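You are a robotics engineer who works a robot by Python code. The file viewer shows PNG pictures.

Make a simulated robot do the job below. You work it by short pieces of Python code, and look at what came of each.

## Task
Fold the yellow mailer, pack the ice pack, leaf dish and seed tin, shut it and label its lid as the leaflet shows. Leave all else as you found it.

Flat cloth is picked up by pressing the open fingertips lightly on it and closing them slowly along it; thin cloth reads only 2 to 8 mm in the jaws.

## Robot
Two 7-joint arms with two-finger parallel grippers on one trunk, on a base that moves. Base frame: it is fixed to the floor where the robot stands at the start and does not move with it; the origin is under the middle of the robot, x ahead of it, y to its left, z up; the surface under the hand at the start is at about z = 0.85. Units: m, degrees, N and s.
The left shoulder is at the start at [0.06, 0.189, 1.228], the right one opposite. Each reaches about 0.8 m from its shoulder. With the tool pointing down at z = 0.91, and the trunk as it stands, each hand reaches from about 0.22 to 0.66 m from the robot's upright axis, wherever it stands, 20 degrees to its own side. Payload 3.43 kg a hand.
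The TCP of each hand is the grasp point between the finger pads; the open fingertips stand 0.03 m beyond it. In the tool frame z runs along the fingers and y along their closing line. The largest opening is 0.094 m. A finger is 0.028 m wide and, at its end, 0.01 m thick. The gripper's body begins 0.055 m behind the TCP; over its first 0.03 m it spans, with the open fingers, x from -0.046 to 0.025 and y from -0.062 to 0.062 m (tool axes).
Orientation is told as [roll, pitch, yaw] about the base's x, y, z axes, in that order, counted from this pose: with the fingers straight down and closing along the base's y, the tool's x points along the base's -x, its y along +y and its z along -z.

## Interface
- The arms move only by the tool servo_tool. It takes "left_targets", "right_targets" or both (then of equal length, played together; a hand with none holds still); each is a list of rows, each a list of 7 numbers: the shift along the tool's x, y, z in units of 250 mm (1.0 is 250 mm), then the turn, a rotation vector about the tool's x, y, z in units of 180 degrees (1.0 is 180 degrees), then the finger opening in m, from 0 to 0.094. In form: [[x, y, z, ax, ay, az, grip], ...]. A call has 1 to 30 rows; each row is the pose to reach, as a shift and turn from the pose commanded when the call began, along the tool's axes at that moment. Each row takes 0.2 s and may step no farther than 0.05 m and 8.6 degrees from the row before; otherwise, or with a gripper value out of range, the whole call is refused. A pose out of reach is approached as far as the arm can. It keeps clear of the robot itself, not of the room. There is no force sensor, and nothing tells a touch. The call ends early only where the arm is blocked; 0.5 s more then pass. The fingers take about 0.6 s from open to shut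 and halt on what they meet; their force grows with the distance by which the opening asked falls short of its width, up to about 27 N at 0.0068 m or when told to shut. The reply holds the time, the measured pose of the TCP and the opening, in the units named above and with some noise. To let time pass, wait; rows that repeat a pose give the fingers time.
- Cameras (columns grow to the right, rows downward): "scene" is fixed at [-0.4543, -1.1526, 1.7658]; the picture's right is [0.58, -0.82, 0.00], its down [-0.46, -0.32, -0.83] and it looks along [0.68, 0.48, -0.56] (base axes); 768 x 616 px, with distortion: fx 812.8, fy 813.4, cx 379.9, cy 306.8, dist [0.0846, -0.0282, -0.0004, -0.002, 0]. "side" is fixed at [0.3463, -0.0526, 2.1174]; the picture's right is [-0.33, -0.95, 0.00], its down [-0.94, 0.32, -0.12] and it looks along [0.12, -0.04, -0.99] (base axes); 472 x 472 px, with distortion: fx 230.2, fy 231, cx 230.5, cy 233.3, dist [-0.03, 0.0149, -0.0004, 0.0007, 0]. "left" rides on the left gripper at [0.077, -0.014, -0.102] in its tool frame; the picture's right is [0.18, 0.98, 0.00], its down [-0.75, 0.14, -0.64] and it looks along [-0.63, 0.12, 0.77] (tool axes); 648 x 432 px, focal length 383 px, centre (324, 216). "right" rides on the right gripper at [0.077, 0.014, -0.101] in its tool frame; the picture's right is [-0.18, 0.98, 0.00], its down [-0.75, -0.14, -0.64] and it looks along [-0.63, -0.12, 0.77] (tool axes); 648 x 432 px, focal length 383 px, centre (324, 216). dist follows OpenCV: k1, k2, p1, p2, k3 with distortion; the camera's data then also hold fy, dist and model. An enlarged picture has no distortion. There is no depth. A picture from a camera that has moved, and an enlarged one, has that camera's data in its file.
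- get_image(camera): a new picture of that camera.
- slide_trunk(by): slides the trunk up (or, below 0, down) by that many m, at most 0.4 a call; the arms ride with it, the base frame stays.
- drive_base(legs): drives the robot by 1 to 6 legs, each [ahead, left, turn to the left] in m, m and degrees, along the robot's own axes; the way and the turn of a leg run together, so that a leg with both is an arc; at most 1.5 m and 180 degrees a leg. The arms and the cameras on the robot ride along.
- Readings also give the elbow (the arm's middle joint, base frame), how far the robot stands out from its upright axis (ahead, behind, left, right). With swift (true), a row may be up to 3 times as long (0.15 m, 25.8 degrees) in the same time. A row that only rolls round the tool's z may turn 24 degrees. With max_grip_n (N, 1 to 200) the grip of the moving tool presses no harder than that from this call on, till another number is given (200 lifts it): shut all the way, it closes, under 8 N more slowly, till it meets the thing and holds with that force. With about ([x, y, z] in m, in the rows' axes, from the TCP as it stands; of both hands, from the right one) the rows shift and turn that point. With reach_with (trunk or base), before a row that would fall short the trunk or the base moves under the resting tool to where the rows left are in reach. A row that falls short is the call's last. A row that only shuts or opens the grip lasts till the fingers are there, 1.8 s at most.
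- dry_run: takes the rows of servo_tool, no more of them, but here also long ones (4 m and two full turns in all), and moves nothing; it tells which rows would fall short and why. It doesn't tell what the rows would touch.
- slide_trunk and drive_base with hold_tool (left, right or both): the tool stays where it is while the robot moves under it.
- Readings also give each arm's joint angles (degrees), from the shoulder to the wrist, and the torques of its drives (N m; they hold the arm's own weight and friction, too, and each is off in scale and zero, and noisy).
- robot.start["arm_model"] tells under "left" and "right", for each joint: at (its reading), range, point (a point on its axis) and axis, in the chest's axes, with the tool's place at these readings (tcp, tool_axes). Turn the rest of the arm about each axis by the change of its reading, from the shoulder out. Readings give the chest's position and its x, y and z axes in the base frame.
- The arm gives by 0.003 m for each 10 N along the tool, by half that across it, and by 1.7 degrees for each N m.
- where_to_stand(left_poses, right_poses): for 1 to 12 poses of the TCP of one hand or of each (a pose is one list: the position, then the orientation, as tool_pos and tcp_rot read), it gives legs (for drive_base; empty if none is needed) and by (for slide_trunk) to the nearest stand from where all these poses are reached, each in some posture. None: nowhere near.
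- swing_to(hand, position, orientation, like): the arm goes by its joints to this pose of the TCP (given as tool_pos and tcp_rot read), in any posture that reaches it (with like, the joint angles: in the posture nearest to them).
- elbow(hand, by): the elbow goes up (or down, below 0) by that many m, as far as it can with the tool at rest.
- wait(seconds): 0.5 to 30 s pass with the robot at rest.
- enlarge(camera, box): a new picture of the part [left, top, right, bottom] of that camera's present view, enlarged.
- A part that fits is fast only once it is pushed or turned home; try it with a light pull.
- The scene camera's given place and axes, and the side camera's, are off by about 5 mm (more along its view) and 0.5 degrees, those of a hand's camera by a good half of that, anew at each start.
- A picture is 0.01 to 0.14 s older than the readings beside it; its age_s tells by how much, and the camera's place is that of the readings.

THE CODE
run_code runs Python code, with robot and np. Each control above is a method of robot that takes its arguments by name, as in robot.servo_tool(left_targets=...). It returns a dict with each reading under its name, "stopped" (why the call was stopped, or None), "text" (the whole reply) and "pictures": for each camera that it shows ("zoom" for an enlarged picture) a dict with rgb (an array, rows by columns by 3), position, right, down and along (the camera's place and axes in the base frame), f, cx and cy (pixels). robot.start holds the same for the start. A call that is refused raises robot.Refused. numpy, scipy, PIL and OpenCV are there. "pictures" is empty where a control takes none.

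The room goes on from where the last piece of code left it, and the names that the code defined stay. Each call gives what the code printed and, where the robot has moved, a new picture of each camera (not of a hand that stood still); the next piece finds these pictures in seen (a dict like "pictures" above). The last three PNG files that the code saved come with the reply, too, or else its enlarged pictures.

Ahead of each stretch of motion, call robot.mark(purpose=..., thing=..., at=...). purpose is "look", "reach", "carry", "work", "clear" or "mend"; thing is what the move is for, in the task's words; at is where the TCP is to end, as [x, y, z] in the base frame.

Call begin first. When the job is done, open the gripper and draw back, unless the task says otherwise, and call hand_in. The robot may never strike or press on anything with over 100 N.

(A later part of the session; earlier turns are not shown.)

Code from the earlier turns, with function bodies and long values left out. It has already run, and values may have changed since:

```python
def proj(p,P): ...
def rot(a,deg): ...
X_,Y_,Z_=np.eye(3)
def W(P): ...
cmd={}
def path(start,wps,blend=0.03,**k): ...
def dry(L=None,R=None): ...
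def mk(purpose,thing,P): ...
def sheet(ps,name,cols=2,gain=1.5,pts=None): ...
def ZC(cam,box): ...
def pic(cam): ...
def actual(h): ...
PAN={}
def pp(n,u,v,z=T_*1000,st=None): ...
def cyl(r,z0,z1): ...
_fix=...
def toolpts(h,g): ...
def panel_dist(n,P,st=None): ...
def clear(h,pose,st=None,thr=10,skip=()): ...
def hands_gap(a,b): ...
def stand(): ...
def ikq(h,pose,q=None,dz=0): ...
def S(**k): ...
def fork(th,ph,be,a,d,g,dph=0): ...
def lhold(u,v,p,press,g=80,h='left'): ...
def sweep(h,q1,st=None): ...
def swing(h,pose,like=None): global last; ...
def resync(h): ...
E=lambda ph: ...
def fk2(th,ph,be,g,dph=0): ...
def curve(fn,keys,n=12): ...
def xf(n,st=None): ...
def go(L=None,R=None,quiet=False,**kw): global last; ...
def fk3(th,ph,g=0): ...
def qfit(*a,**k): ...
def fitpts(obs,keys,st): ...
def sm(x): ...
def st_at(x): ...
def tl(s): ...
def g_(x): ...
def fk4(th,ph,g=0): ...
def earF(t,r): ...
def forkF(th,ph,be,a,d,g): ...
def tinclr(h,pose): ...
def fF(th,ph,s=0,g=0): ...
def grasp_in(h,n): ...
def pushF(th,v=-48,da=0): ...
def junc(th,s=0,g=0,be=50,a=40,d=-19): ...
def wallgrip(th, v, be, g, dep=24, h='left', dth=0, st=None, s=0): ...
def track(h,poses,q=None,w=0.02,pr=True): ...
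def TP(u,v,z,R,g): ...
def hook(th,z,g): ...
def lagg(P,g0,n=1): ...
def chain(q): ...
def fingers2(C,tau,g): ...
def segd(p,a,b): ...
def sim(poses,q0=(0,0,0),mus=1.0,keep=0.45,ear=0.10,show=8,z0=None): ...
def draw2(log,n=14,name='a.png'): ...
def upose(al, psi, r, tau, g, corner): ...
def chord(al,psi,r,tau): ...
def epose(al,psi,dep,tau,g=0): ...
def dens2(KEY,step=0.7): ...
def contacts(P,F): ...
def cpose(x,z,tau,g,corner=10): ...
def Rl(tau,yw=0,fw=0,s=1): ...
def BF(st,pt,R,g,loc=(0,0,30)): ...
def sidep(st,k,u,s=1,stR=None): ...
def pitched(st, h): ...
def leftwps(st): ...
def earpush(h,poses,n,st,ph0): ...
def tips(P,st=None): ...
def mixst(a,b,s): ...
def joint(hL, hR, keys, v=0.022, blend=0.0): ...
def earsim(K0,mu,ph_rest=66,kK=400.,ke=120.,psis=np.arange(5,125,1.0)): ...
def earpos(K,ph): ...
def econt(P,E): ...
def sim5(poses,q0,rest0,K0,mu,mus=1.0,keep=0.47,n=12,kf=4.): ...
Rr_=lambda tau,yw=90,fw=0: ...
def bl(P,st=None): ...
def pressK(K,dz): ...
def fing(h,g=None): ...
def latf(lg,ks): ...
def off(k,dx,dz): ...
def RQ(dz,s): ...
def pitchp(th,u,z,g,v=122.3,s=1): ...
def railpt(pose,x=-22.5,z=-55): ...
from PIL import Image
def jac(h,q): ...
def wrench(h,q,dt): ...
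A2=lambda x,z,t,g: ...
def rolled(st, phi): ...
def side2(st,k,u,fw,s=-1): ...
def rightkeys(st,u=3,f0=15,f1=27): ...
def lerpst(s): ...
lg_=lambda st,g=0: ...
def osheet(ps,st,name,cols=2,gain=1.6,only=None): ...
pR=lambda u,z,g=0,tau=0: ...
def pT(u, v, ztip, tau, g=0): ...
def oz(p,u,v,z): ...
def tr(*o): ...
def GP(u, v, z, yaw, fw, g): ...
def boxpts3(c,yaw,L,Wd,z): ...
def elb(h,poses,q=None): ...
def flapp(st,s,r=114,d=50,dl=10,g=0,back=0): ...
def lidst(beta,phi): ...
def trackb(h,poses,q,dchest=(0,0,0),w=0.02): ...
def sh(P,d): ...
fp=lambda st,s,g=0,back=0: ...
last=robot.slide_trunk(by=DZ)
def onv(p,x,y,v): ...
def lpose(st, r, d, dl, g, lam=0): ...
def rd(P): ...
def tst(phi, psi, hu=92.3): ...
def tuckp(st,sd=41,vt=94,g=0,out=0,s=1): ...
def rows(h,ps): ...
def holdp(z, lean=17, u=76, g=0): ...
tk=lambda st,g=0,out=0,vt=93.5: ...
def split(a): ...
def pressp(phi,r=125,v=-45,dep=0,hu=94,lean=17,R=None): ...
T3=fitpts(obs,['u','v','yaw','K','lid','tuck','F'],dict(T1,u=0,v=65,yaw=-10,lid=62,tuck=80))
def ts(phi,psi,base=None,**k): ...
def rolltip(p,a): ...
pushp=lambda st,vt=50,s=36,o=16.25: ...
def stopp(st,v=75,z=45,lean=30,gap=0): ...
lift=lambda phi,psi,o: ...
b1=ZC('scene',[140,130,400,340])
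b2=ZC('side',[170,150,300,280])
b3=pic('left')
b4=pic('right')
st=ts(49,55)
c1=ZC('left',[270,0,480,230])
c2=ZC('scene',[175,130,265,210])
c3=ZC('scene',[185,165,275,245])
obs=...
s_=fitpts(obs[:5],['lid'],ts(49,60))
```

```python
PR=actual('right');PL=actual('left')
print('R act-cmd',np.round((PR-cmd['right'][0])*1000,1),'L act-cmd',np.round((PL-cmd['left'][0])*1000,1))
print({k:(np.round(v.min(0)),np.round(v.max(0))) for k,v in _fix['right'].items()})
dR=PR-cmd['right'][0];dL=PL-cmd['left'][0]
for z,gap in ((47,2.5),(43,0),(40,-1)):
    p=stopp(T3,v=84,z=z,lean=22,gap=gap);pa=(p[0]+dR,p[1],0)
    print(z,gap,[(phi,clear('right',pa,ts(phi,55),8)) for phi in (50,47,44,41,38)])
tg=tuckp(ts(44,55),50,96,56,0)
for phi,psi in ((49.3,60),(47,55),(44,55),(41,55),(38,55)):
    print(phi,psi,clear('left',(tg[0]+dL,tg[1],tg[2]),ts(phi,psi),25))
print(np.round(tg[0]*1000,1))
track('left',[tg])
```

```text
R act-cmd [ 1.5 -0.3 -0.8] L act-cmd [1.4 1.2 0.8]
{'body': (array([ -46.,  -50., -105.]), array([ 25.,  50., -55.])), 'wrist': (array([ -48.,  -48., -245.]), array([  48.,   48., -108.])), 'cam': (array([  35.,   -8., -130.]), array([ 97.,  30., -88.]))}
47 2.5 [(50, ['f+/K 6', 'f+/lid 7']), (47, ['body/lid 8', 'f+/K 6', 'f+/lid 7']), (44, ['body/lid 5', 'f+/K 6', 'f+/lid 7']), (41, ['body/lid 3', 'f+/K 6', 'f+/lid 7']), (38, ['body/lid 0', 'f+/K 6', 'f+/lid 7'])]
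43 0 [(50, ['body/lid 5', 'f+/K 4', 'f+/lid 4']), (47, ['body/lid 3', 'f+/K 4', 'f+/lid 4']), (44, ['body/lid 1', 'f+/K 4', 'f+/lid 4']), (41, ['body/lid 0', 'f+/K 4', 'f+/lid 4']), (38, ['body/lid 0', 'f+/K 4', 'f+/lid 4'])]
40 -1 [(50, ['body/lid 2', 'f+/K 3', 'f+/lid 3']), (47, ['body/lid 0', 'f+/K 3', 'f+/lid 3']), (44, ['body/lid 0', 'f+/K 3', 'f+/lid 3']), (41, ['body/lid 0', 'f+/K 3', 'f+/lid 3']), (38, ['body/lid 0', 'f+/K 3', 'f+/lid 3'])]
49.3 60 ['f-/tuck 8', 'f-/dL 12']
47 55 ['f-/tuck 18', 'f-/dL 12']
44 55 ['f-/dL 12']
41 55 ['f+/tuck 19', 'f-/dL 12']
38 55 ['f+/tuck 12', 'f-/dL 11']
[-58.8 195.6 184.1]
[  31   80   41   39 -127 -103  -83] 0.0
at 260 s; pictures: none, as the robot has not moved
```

```python
tgL=tuckp(ts(46,55),50,96,56,0);tgR=stopp(T3,v=84,z=43,lean=22,gap=-2)
L=path('left',[tgL],v=0.01,gv=0.008);R=path('right',[tgR],v=0.01,N=len(L))
print(len(L),len(R))
if dry(L,R):
    mk('mend','mailer lid tuck',tgL[0]);go(L,R)
c1=ZC('left',[180,0,540,240]);c2=ZC('scene',[165,110,275,210]);b1=ZC('scene',[140,110,400,320]);b4=pic('right')
sheet([c1,c2,b1,b4],'s1.png',gain=1.5)
```

```text
5 5
dry 5 rows: every row is in reach
t 261.4 chest [-434.     1.8  508.9]
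left cmd [-62.4 196.1 178.5] err [ 1.6  2.  -1.3] rot [-0.2  0.1  0.1] gap 0.0556 q [31.6, 81.3, 40.6, 37.5, -127.6, -103.0, -84.8] tq [-0.51, -14.88, -6.56, -2.52, 0.19, -1.15, -0.22]
right cmd [108.9 119.2  70.2] err [ 4.2 -2.1 -1.7] rot [-0.4  0.2 -0.2] gap 0.0 q [-25.6, 106.4, -13.7, 40.7, -149.9, -38.1, 101.1] tq [0.48, -19.04, -9.97, -4.27, 0.13, 0.14, 0.01]
at 261 s; pictures: scene, right, left, side, s1.png
```

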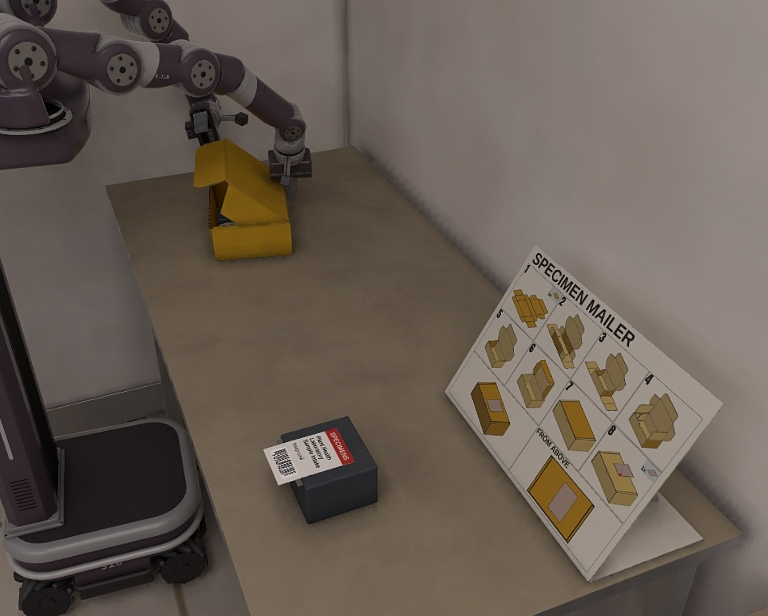

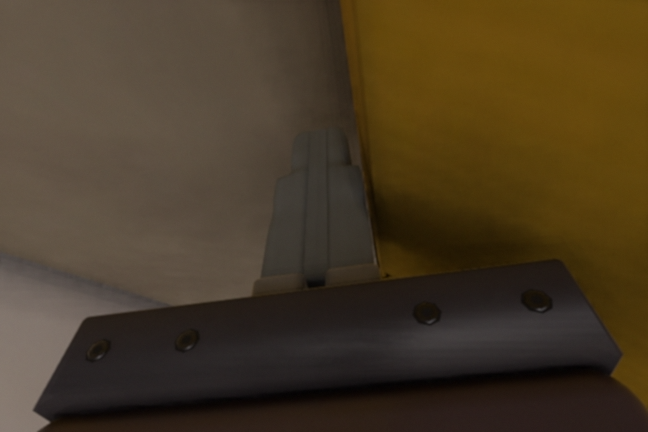

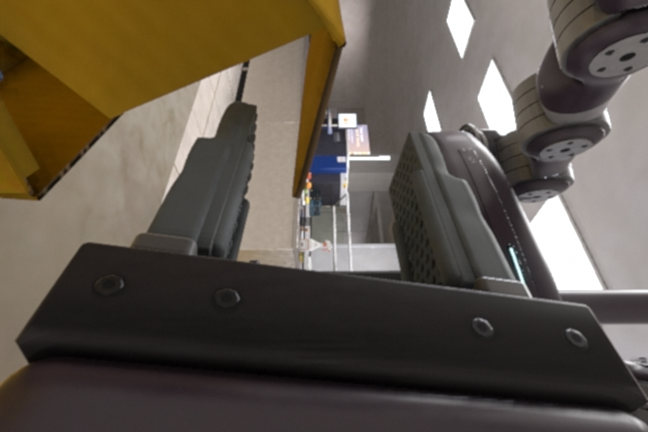

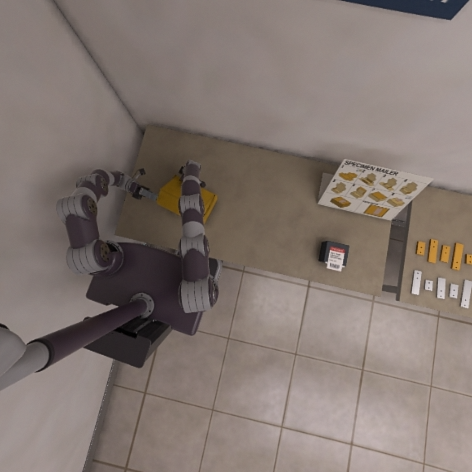

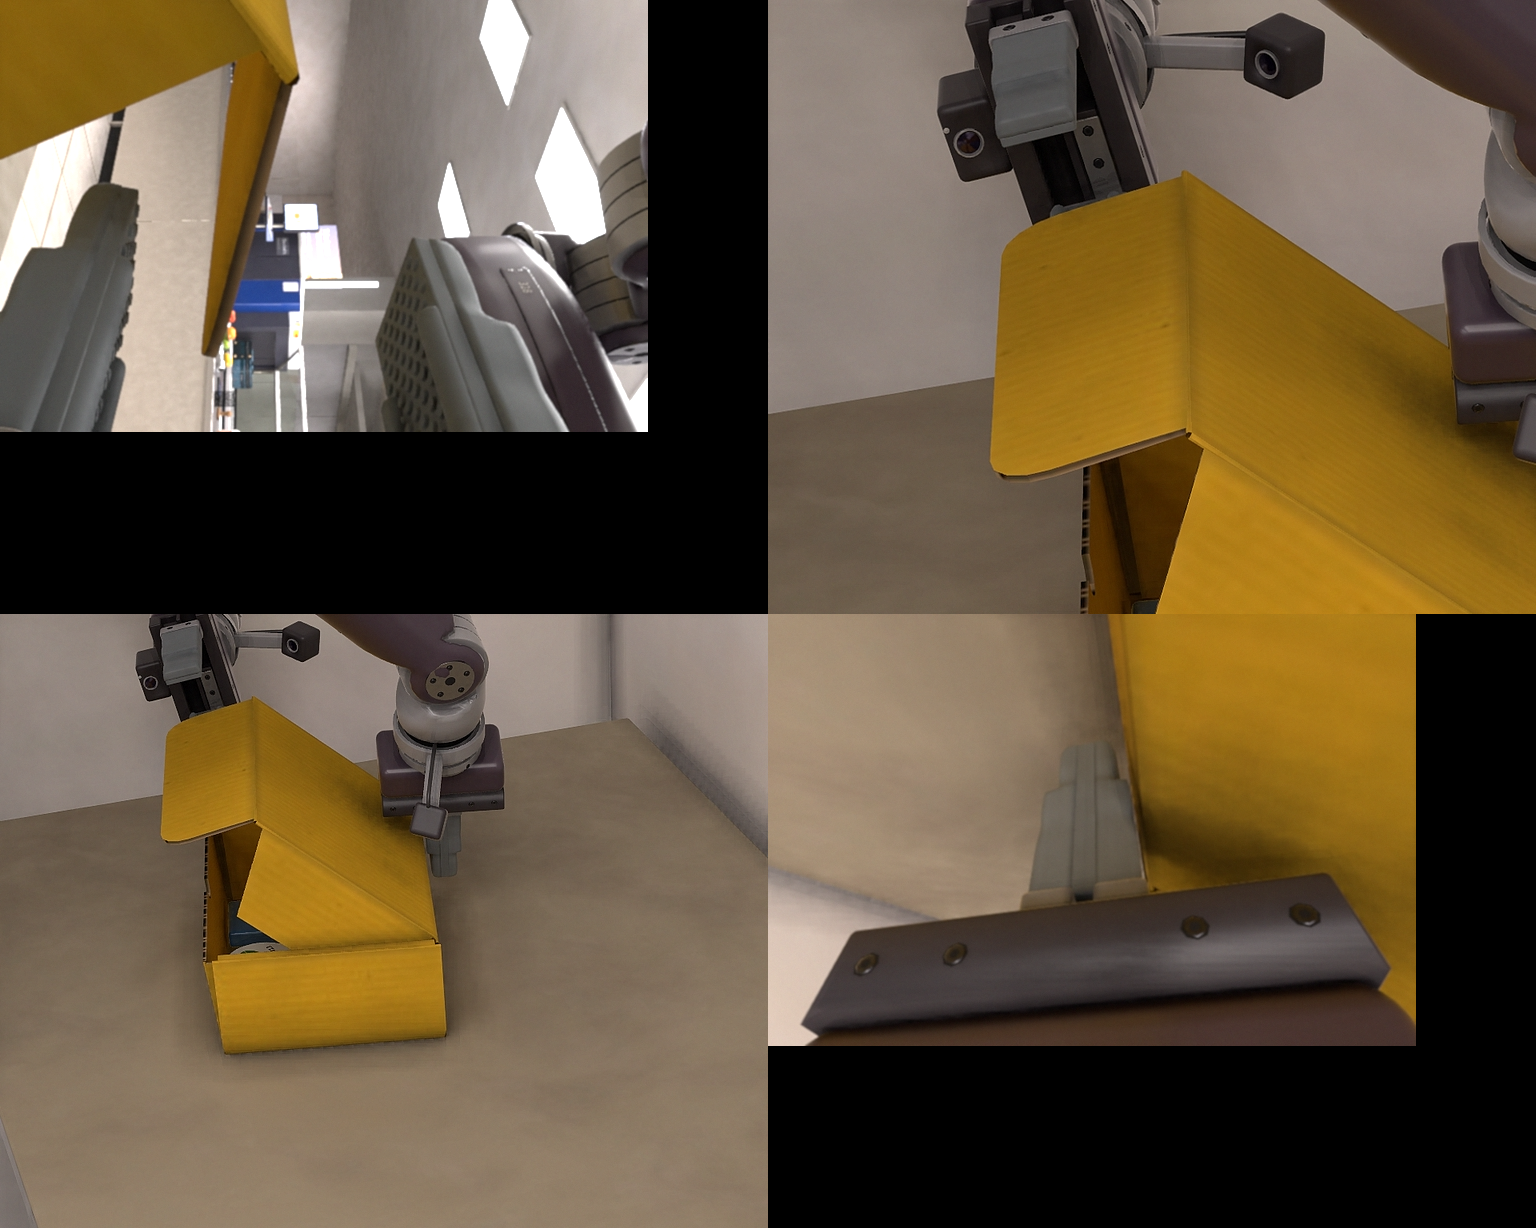

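```python
obs=[(c2,(1186-768,174),'lid',(316.8,114.5,1.25)),(c2,(1190-768,436),'lid',(316.8,-114.5,1.25)),(c1,(293,78),'lid',(316.8,114.5,1.25))]
s_=fitpts(obs,['lid'],ts(49,55))
for p,px,n,uv in obs: print(np.round(proj(p,W(pp(n,*uv,st=s_)))[0]-px,1))
osheet([c1,c2,b1,b4],ts(49.3,54),'s2.png',gain=1.4,only=['lid','tuck','dR','F','K','oR'])
```

```text
{'lid': 48.7} rms 4.1
[-4.7 -4.6]
[ 2.  -3.5]
[2.5 5.8]
at 261 s; pictures: s2.png
```

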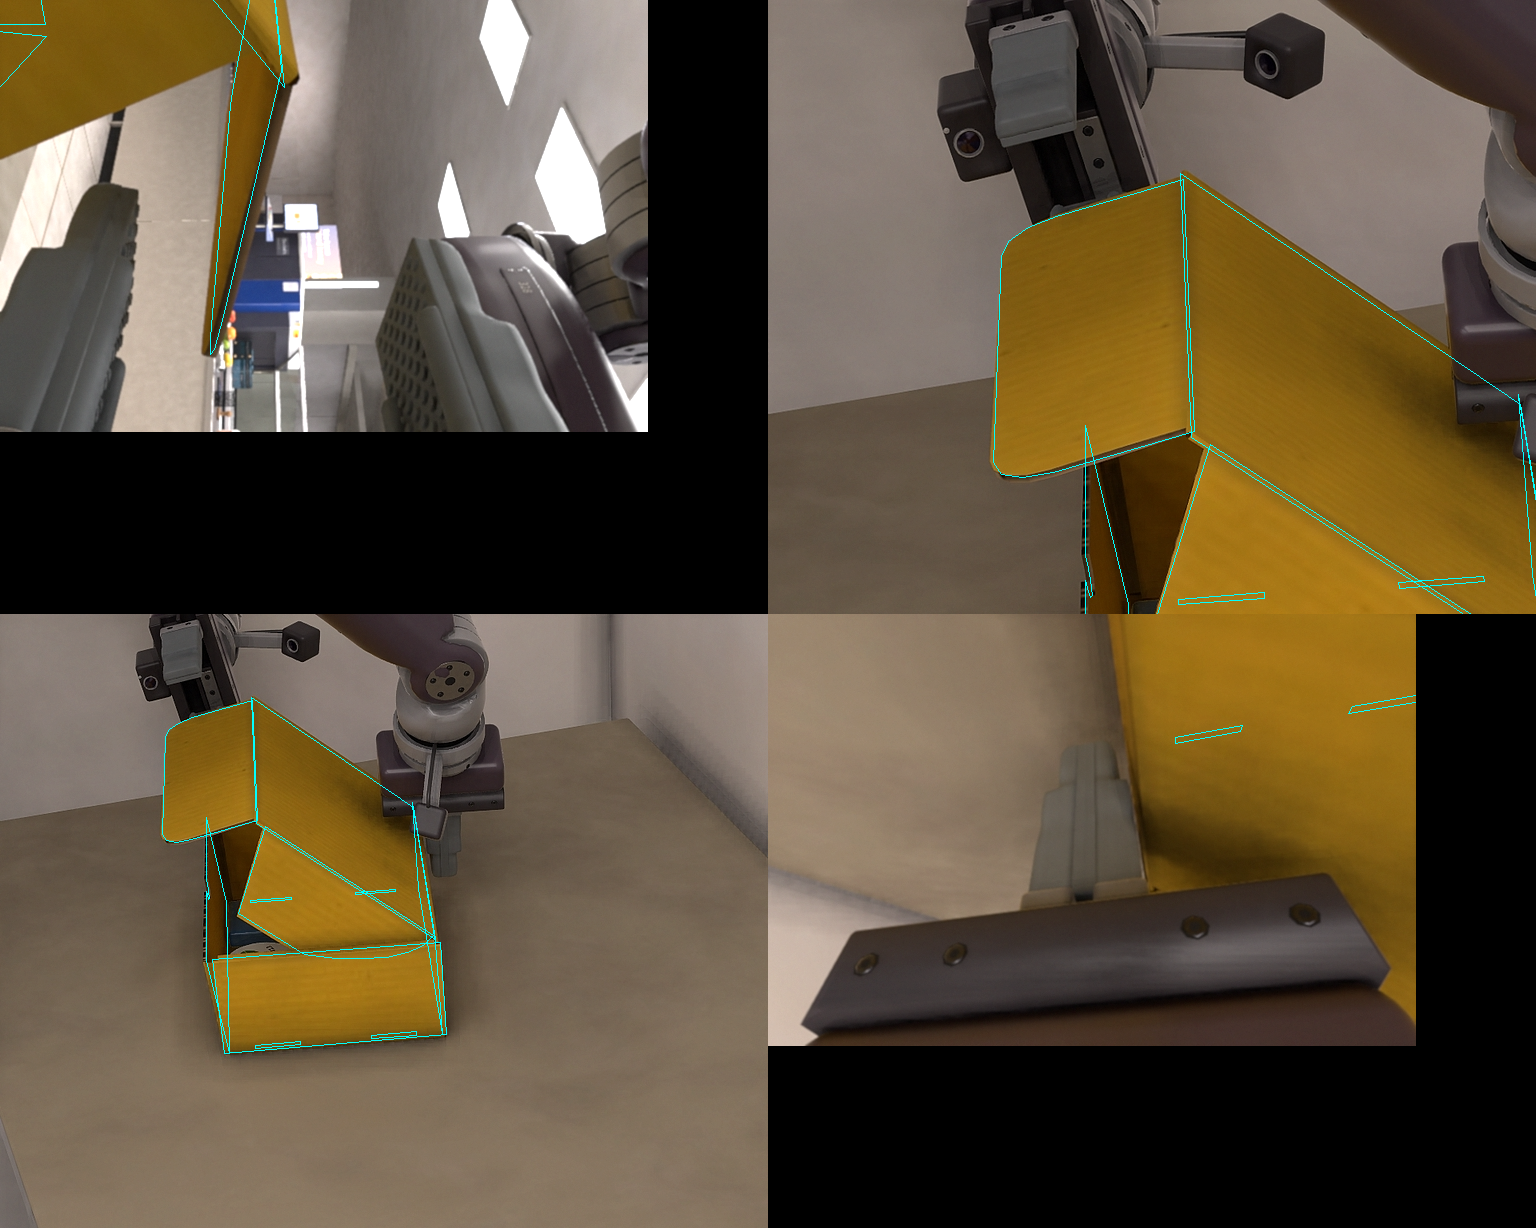

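```python
def push2(phi,psi,vt=52,s=13,c=0.0,yi=2.0,base=None,bias=(-1.2,-1.0,0)):
    # closed left fingers lying on a plane through the crease (angle psi), clearance c, tip tilted in by yi
    st=ts(phi,psi,base);Rn,t=xf('tuck',st);z=np.array([0,-1.,0]);x=np.array([-1.,0,0]);Rt=np.c_[x,np.cross(z,x),z]@rot(X_,yi)
    sup=[np.array([0,-15,5.]),np.array([0,-9.5,29.])];h=max((Rt@q)[2] for q in sup)
    tip=Rt@np.array([0,0,30.])
    P=np.array([316.8+s,vt-tip[1],-c-h])
    return (Rn@P/1000+t+np.array(bias)/1000,Rn@Rt,0.0)
st0=ts(49.3,54)
W1=tuckp(st0,38,121,44,11);W2=tuckp(st0,26,123,0,28);W3=push2(49.3,54,56,13,7)
La=path('left',[W1,W2,W3],blend=0.008,v=0.022,gv=0.025)
La=lagg(La,cmd['left'][2],1)[:-1]
Lb=path(W3,[push2(50,56),push2(52.5,64),push2(55,74),push2(57,86),push2(58.5,100)],blend=0,v=0.008,w=6)
print(len(La),len(Lb))
for p in La: print(tips([p],T3),clear('left',(p[0]+dL,p[1],p[2]),st0,12))
for a,b in ((58.5,100),(64,103),(72,99),(78,97)):
    p=push2(a,b);print(a,b,tips([p],T3),clear('left',(p[0]+dL,p[1],0),ts(a,b),12),round(hands_gap(p,cmd['right'])))
track('left',[W1,W2,W3,push2(55,74),push2(58.5,100),push2(64,103),push2(72,99),push2(78,97),push2(80,50,s=0,c=2,yi=12),push2(90,0,s=-14,yi=25)])
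dry(La+Lb)
```

```text
7 11
[(-82, 108, 181, 56)] []
[(-78, 121, 189, 50)] []
[(-74, 122, 200, 31)] []
[(-69, 104, 202, 8)] ['f-/tuck 12']
[(-65, 84, 202, 0)] ['f-/lid 12', 'f-/tuck 10']
[(-61, 63, 201, 0)] ['f-/lid 9', 'f-/tuck 8']
[(-60, 55, 201, 0)] ['f-/lid 8', 'f-/tuck 8']
58.5 100 [(-75, 51, 154, 0)] ['f-/lid 2', 'f-/tuck 0', 'f-/dL 10'] 85
64 103 [(-81, 51, 138, 0)] ['f-/lid 1', 'f-/tuck 0', 'f-/dL 10'] 91
72 99 [(-89, 51, 117, 0)] ['f-/lid 1', 'f-/tuck 0', 'f-/dL 10'] 100
78 97 [(-92, 51, 100, 0)] ['f+/F 8', 'f+/eFL 12', 'f-/F 7', 'f-/lid 1', 'f-/tuck 0', 'f-/eFL 8', 'f-/dL 10', 'f-/oL 4', 'f-/sL 3', 'f-/iL 5'] 108
[  34   83   37   35 -129 -106  -85] 0.0
[  33   79   38   37 -128 -106  -84] 0.0
[  25   72   46   44 -121  -98  -87] 0.0
[  25   77   48   37 -121  -98 -114] 0.0
[  26   81   50   29 -121  -99 -142] 0.0
[  26   86   49   26 -121 -100 -150] 0.0
[  27   93   46   22 -121 -100 -154] 0.0
[  27   99   42   19 -122 -101 -157] 0.0
[  28   79   50   39 -119  -86 -121] 0.0
[  22   75   44   45 -124  -73  -77] 0.0
dry 18 rows: every row is in reach
at 261 s; pictures: scene, side
```

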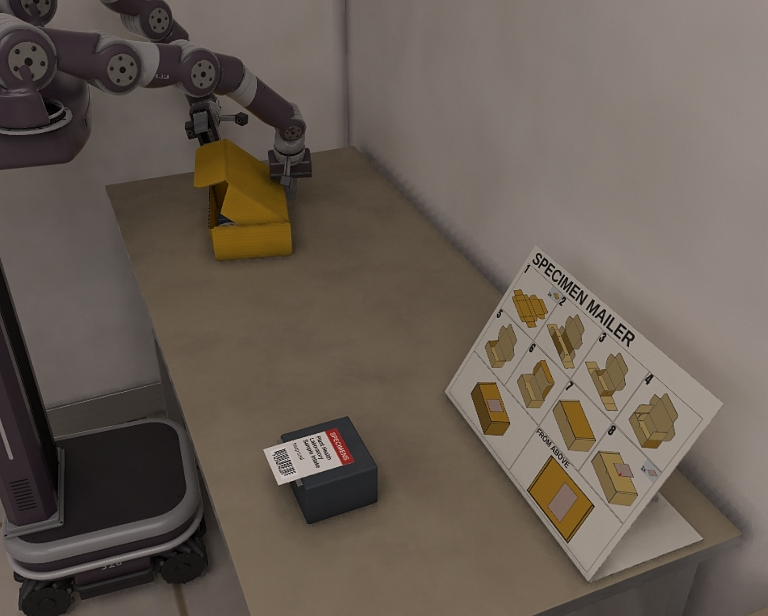

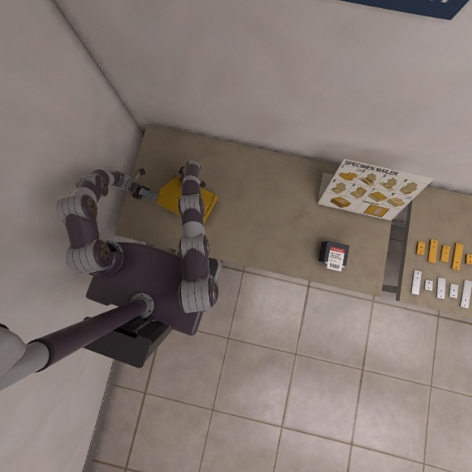

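```python
W1=tuckp(st0,38,122,46,11);W2=tuckp(st0,24,124,0,29)
La=path('left',[W1,W2],blend=0.006,v=0.016,gv=0.02)
for p in La: print(tips([p],T3),clear('left',(p[0]+dL,p[1],p[2]),st0,12))
mk('mend','mailer lid tuck',W3[0]);go(La,quiet=True)
print(last['left_finger_gap'])
assert last['left_finger_gap']<0.003
go(path('left',[W3],v=0.025))
c1=ZC('left',[180,0,540,240]);c2=ZC('scene',[165,110,275,210])
osheet([c1,c2],st0,'s2.png',gain=1.4,only=['lid','tuck','dR','F','K','oR'])
```

```text
[(-83, 105, 181, 53)] []
[(-80, 120, 184, 46)] []
[(-76, 123, 193, 27)] []
[(-72, 124, 201, 8)] []
[(-71, 124, 205, 0)] []
0.025
Traceback (most recent call last):
  File "code213", line 6, in <module>
    assert last['left_finger_gap']<0.003
           ^^^^^^^^^^^^^^^^^^^^^^^^^^^^^
AssertionError
at 263 s; pictures: scene, left, side
```

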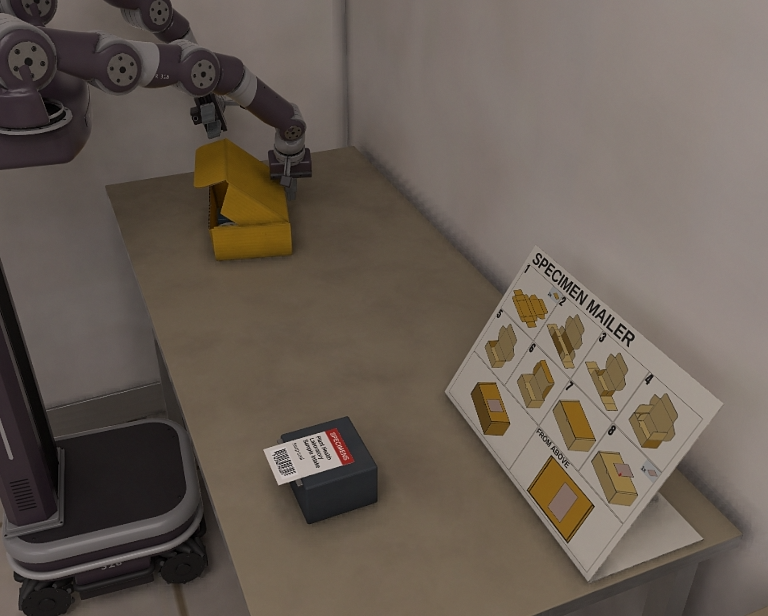

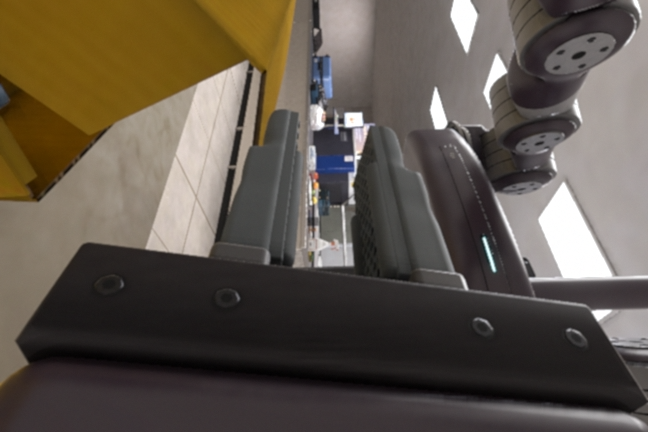

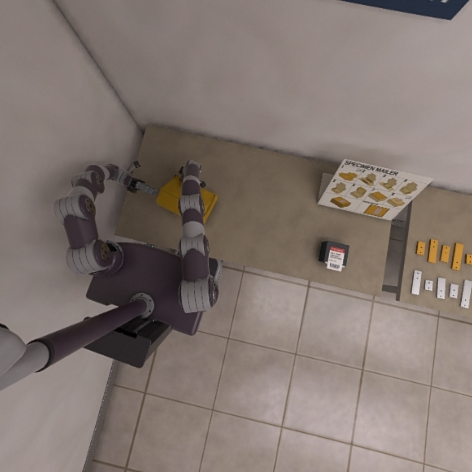

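```python
r=robot.get_image(camera='left');print(r['text'][:600]);print(last['text'])
Image.fromarray(r['pictures']['left']['rgb']).save('s1.png')
```

```text
taken
t: 263.1
left_tool_pos: [0.7991, 0.2031, 1.0531]
left_tcp_rot: [89.9, 13.2, 134.9]
left_finger_gap: 0.025
left_joint angles: [32.9, 79.4, 38.1, 36.9, -127.9, -106.4, -83.4]
left_joint torques: [-0.68, -15.87, -6.93, -2.74, 0.33, -1.01, -0.22]
left_elbow: [0.7921, 0.3595, 1.2857]
right_tool_pos: [0.8598, 0.0244, 0.9185]
right_tcp_rot: [0.2, -21.6, 44.6]
right_finger_gap: 0.0
right_joint angles: [-25.5, 106.4, -13.7, 40.8, -149.8, -38.1, 100.9]
right_joint torques: [0.41, -18.44, -10.33, -4.44, 0.05, 0.07, 0.09]
right_elbow: [0.5876, 0.0171, 1.2716]
left joints allow a turn about the tool's z of: [100.0, -260.0]
trunk travel left (down, up): [-0.931, 0.059]
robot x, y, heading: [0.3523, 0.2643, -37.3]
stands out: [0.599, 0.251, 0.467, 0.274]
chest position: [0.3552, 0.2653, 1.3589]
chest axes: [[0.7964, -0.6048, -0.0023], [0.6048, 0.7964, -0.0015], [0.0027, -0.0002, 1.0]]
at 264 s; pictures: s1.png
```

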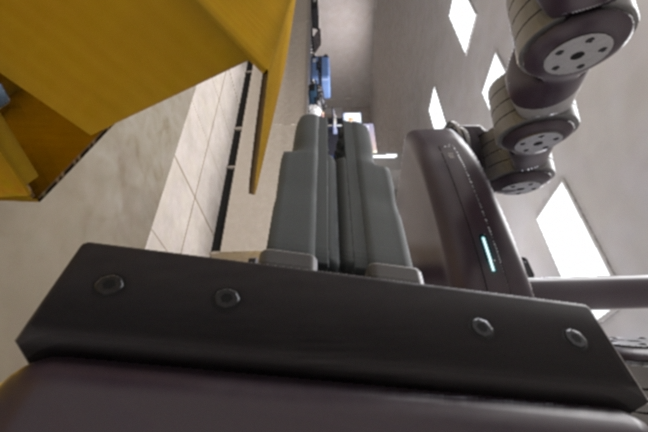

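```python
La=path('left',[W3],v=0.022)
Lb=path(W3,[push2(50,56),push2(52.5,64),push2(55,74),push2(57,86),push2(58.5,100)],blend=0,v=0.008,w=6)
mk('work','mailer lid tuck',Lb[-1][0]);go(La+Lb)
c1=ZC('left',[180,0,540,240]);c2=ZC('scene',[175,130,285,230]);b4=pic('right');b1=ZC('scene',[140,110,400,320])
osheet([c1,c2,b1,b4],ts(58.5,100),'s2.png',gain=1.4,only=['lid','tuck','dR','F','K','oR'])
```

```text
t 267.7 chest [-434.6    1.5  508.9]
left cmd [-61.  150.3 154.2] err [ 0.7 -0.2 -0.3] rot [-0.1  0.1 -0.2] gap 0.0 q [25.9, 81.3, 50.0, 29.6, -120.8, -99.3, -142.3] tq [-0.91, -15.18, -6.95, -3.4, 1.09, -0.5, -0.3]
at 268 s; pictures: scene, left, side, s2.png
```

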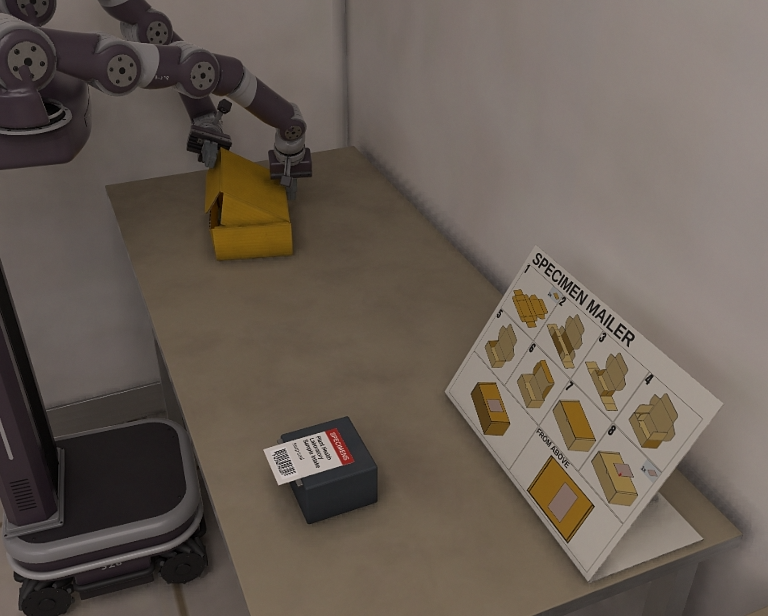

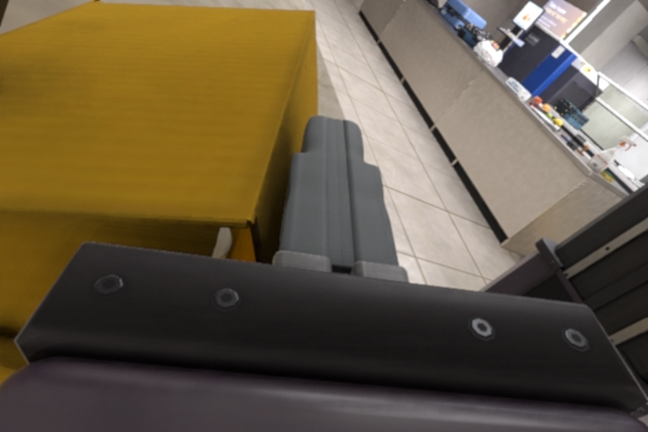

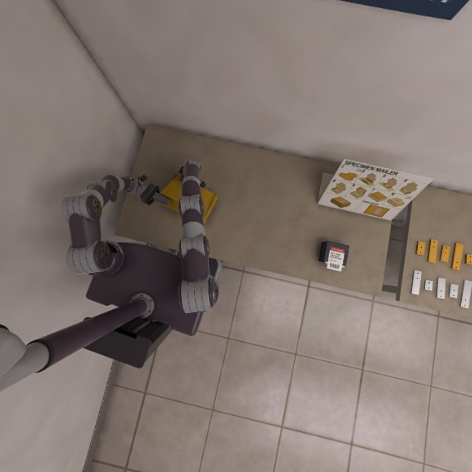

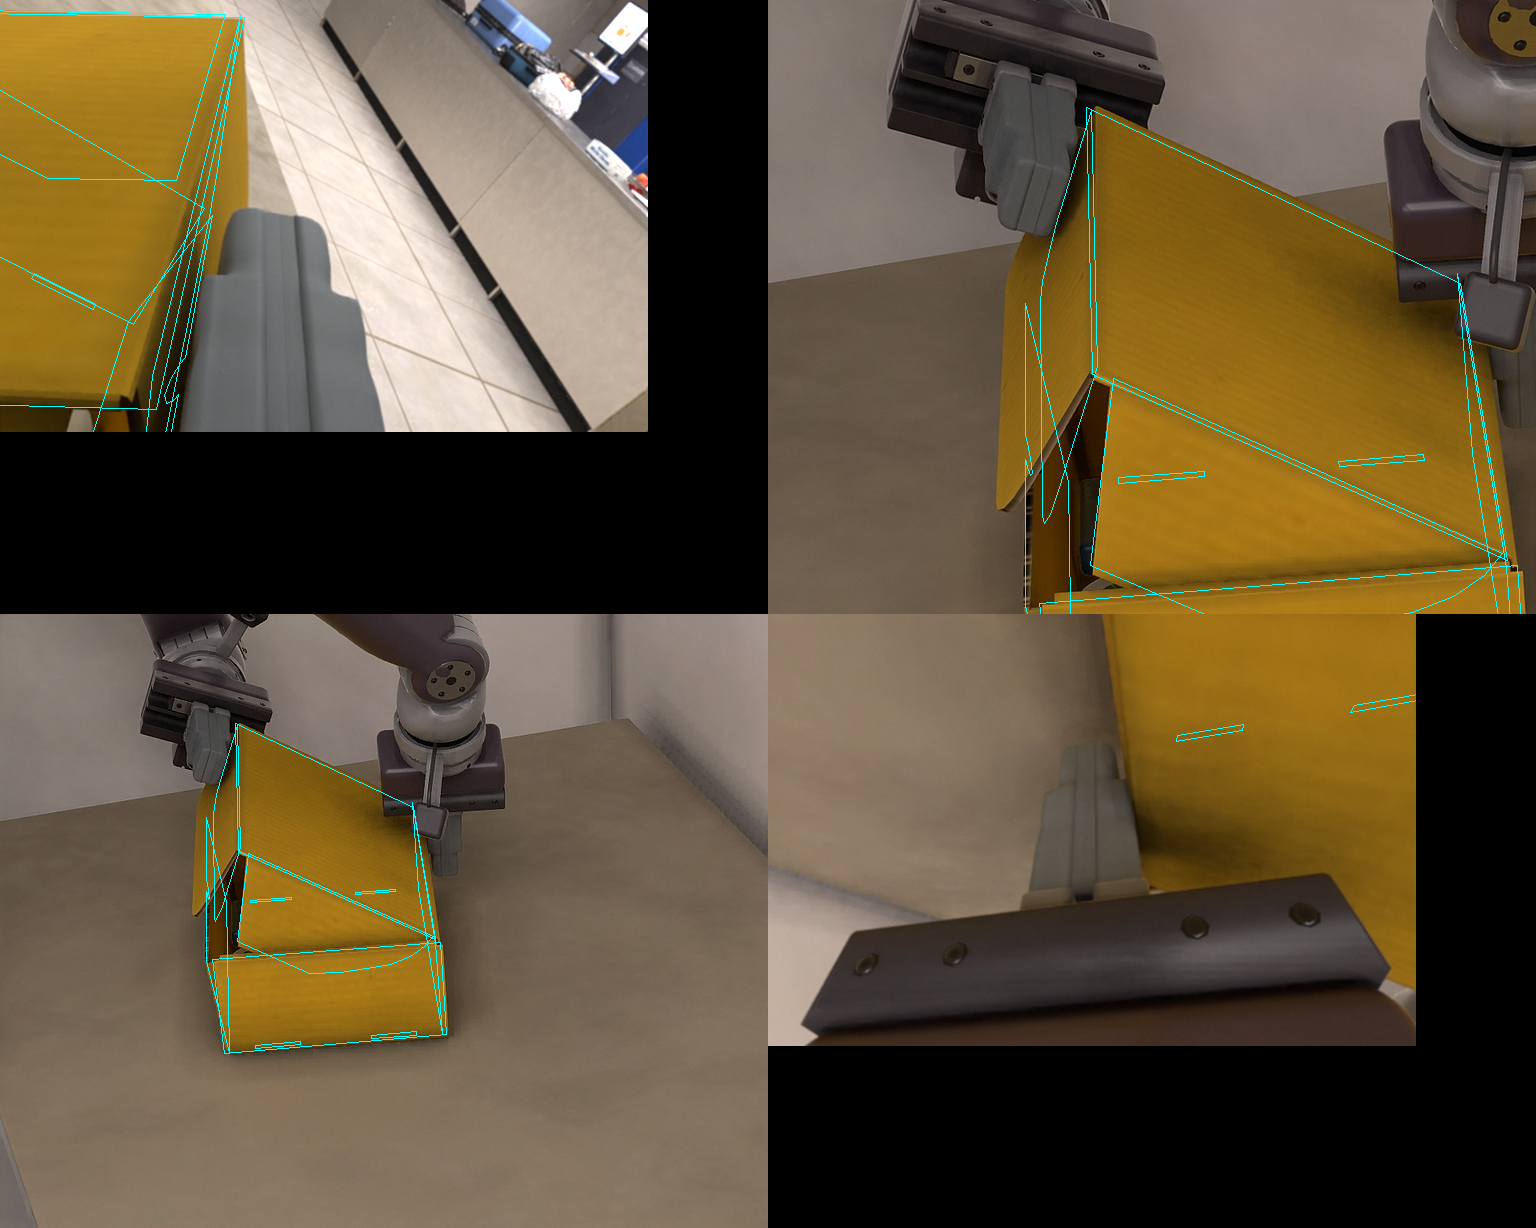

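```python
d1=ZC('scene',[195,180,265,236]);d2=ZC('scene',[195,140,265,196]);d3=ZC('scene',[205,200,305,280]);d4=pic('left')
sheet([d1,d2,d3,d4],'s1.png',gain=1.5)
```

```text
at 268 s; pictures: s1.png
```

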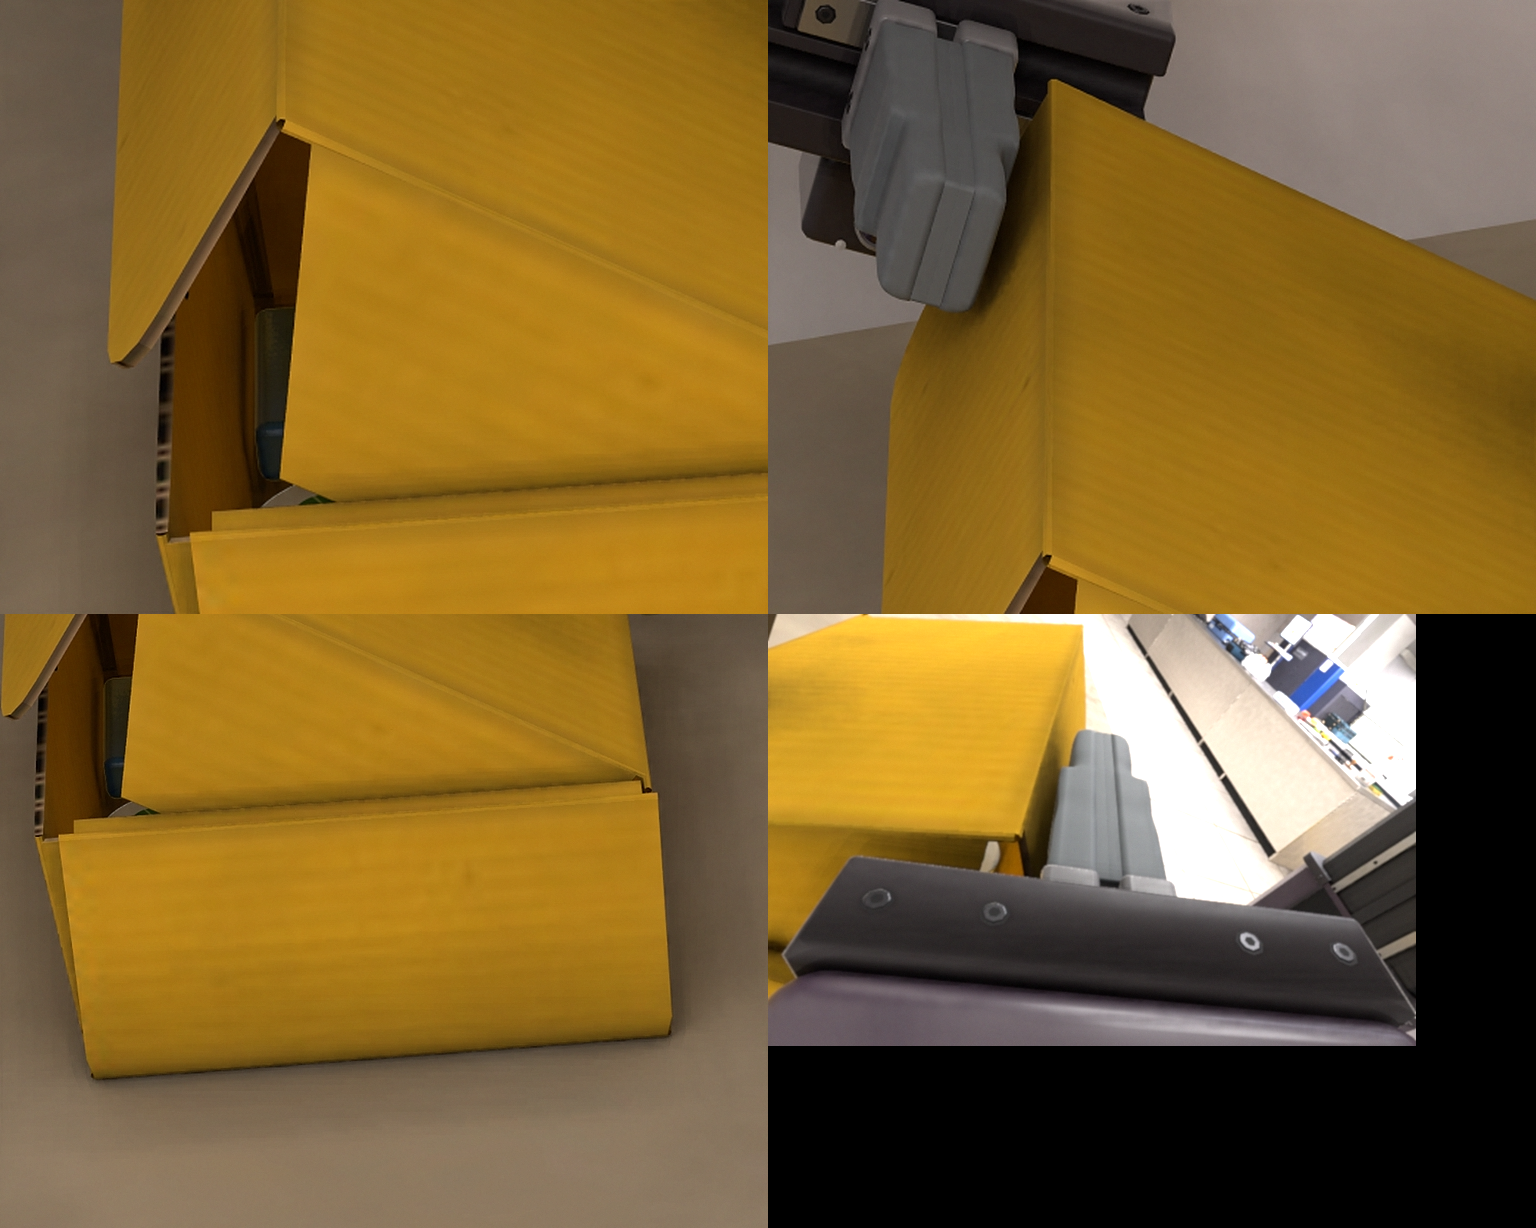

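```python
obs=[(d1,(282,124),'lid',(316.8,-114.5,1.25)),(d2,(1054-768,84),'lid',(316.8,114.5,1.25)),(d2,(1048-768,559),'lid',(316.8,-114.5,1.25)),
(d4,(1018-768,837-614),'lid',(316.8,114.5,1.25)),(d4,(1081-768,626-614),'lid',(316.8,-114.5,1.25)),
(d1,(281,480),'dR',(285.3,-181.6,0)),(d3,(648,789-614),'K',(158.2,-122,1.25)),(d3,(670,1034-614),'floor',(82.2,-124.5,0)),(d3,(93,1078-614),'floor',(-82.2,-124.5,0)),
(d1,(109,350),'tuck',(386.3,-88,0)),(d1,(163,536),'F',(-158.2,-122,1.25)),(d2,(892-768,405),'tuck',(386.3,88,0))]
T4=fitpts(obs,['u','yaw','K','lid','tuck'],ts(59.5,84))
for p,px,n,uv in obs: print(n,np.round(proj(p,W(pp(n,*uv,st=T4)))[0]-px,1))
print('phi',T4['lid']+T4['K']-90)
osheet([d1,d2,d3,d4],T4,'s2.png',gain=1.4,only=['lid','tuck','dR','F','K','oR'])
PL=actual('left');print('act-cmd',np.round((PL-cmd['left'][0])*1000,1))
Rn,t=xf('tuck',T4)
for q in ([-14,-15,5],[14,-15,5],[-14,-10,30],[14,-10,30],[-14,-17,-25],[14,-17,-25]):
    print(q,np.round(Rn.T@(PL+cmd['left'][1]@np.array(q)/1000-t)*1000-[316.8,0,0],1))
print(np.round((actual('right')-cmd['right'][0])*1000,1))
```

```text
{'u': 6.9, 'yaw': -8.6, 'K': 90.4, 'lid': 59.2, 'tuck': 86.9} rms 2.4
lid [-1.2  0.6]
lid [-1.7 -2. ]
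lid [-0.9  1.7]
lid [0.6 5.1]
lid [ 1.8 -0.3]
dR [ 4.8 -3.1]
K [-0.4  0. ]
floor [3. 3.]
floor [-1.5  3.2]
tuck [ 0.6 -0.1]
F [-1.8 -4.8]
tuck [ 1. -3.]
phi 59.59605394869115
act-cmd [-0.  -0.2 -0.1]
[-14, -15, 5] [26.7 74.6  1.2]
[14, -15, 5] [-0.7 74.8 -4.7]
[-14, -10, 30] [27.4 49.4 -2.5]
[14, -10, 30] [-0.  49.5 -8.4]
[-14, -17, -25] [ 26.8 104.7   1.7]
[14, -17, -25] [ -0.6 104.8  -4.1]
[ 3.5 -1.3 -0.3]
at 268 s; pictures: s2.png
```

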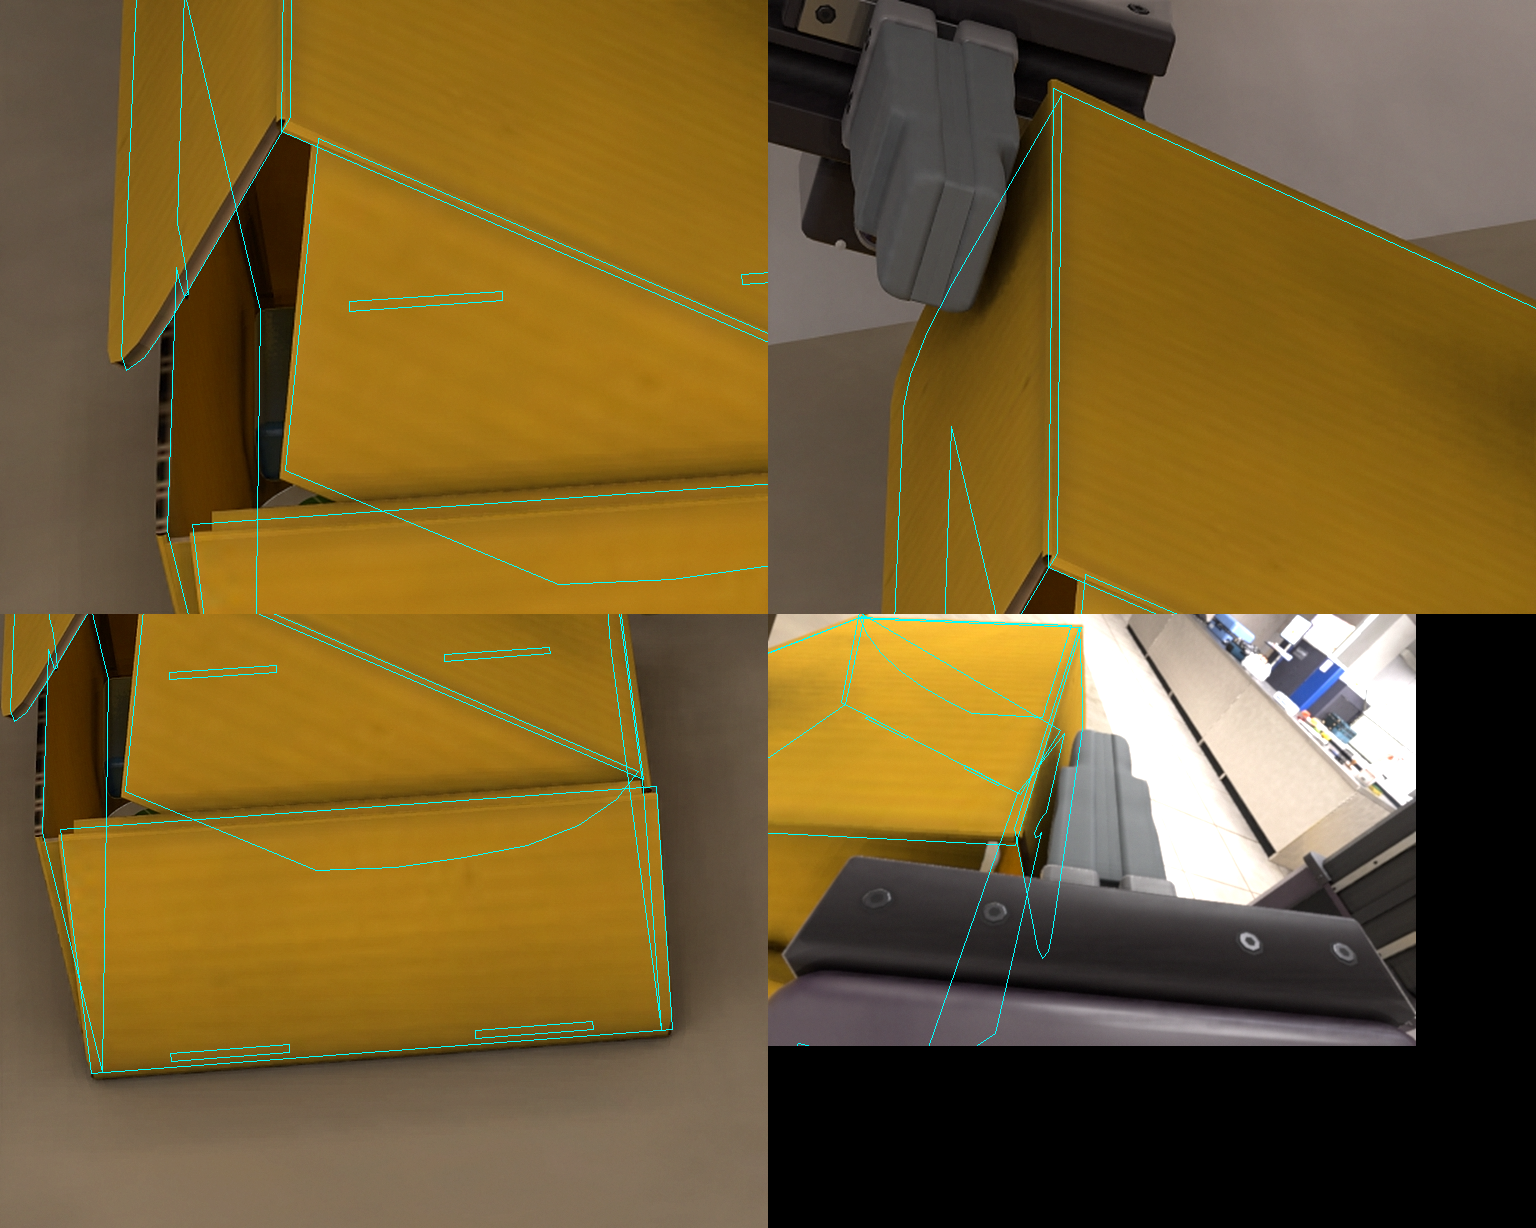

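```python
def stick(p0,st_a,st_b,s=26.7,v=78,drot=0.0,extra=0.0):
    ca=pp('tuck',316.8+s,v,0,st_a);cb=pp('tuck',316.8+s,v,0,st_b);Rf,_=xf('floor',st_b);Rr=Rf@rot(Y_,-drot)@Rf.T
    n=xf('tuck',st_b)[0][:,2]
    return (cb+Rr@(p0[0]-ca)+n*extra/1000,Rr@p0[1],0.0)
p0=cmd['left'];sa=ts(59.6,86.9,T4)
k1=stick(p0,sa,ts(59.4,95,T4),drot=1.0,extra=0.3);k2=stick(p0,sa,ts(59.4,103,T4),drot=2.0,extra=0.6)
print(tips([p0,k1,k2],T4), np.round(p0[1][:,0],2),np.round(k2[1][:,0],2))
L=path('left',[k1,k2],blend=0,v=0.003)
mk('work','mailer lid tuck',k2[0]);go(L)
d1=ZC('scene',[195,180,265,236]);d2=ZC('scene',[195,140,265,196]);d3=ZC('scene',[205,200,305,280]);d4=pic('left')
osheet([d1,d2,d3,d4],ts(59.4,103,T4),'s2.png',gain=1.4,only=['lid','tuck','dR','F','K','oR'])
```

```text
[(-79, 49, 154, 0), (-76, 49, 153, 0), (-72, 49, 151, 0)] [ 0.36 -0.05  0.93] [ 0.33 -0.04  0.94]
t 268.8 chest [-435.3    0.2  508.7]
left cmd [-54.2 149.3 150.6] err [ 1.4  0.  -1.7] rot [-0.2  0.  -0.4] gap 0.0 q [25.2, 84.2, 47.5, 27.5, -120.2, -100.2, -142.7] tq [-0.47, -15.86, -8.2, -4.66, 1.69, 0.47, -0.25]
at 269 s; pictures: scene, left, side, s2.png
```

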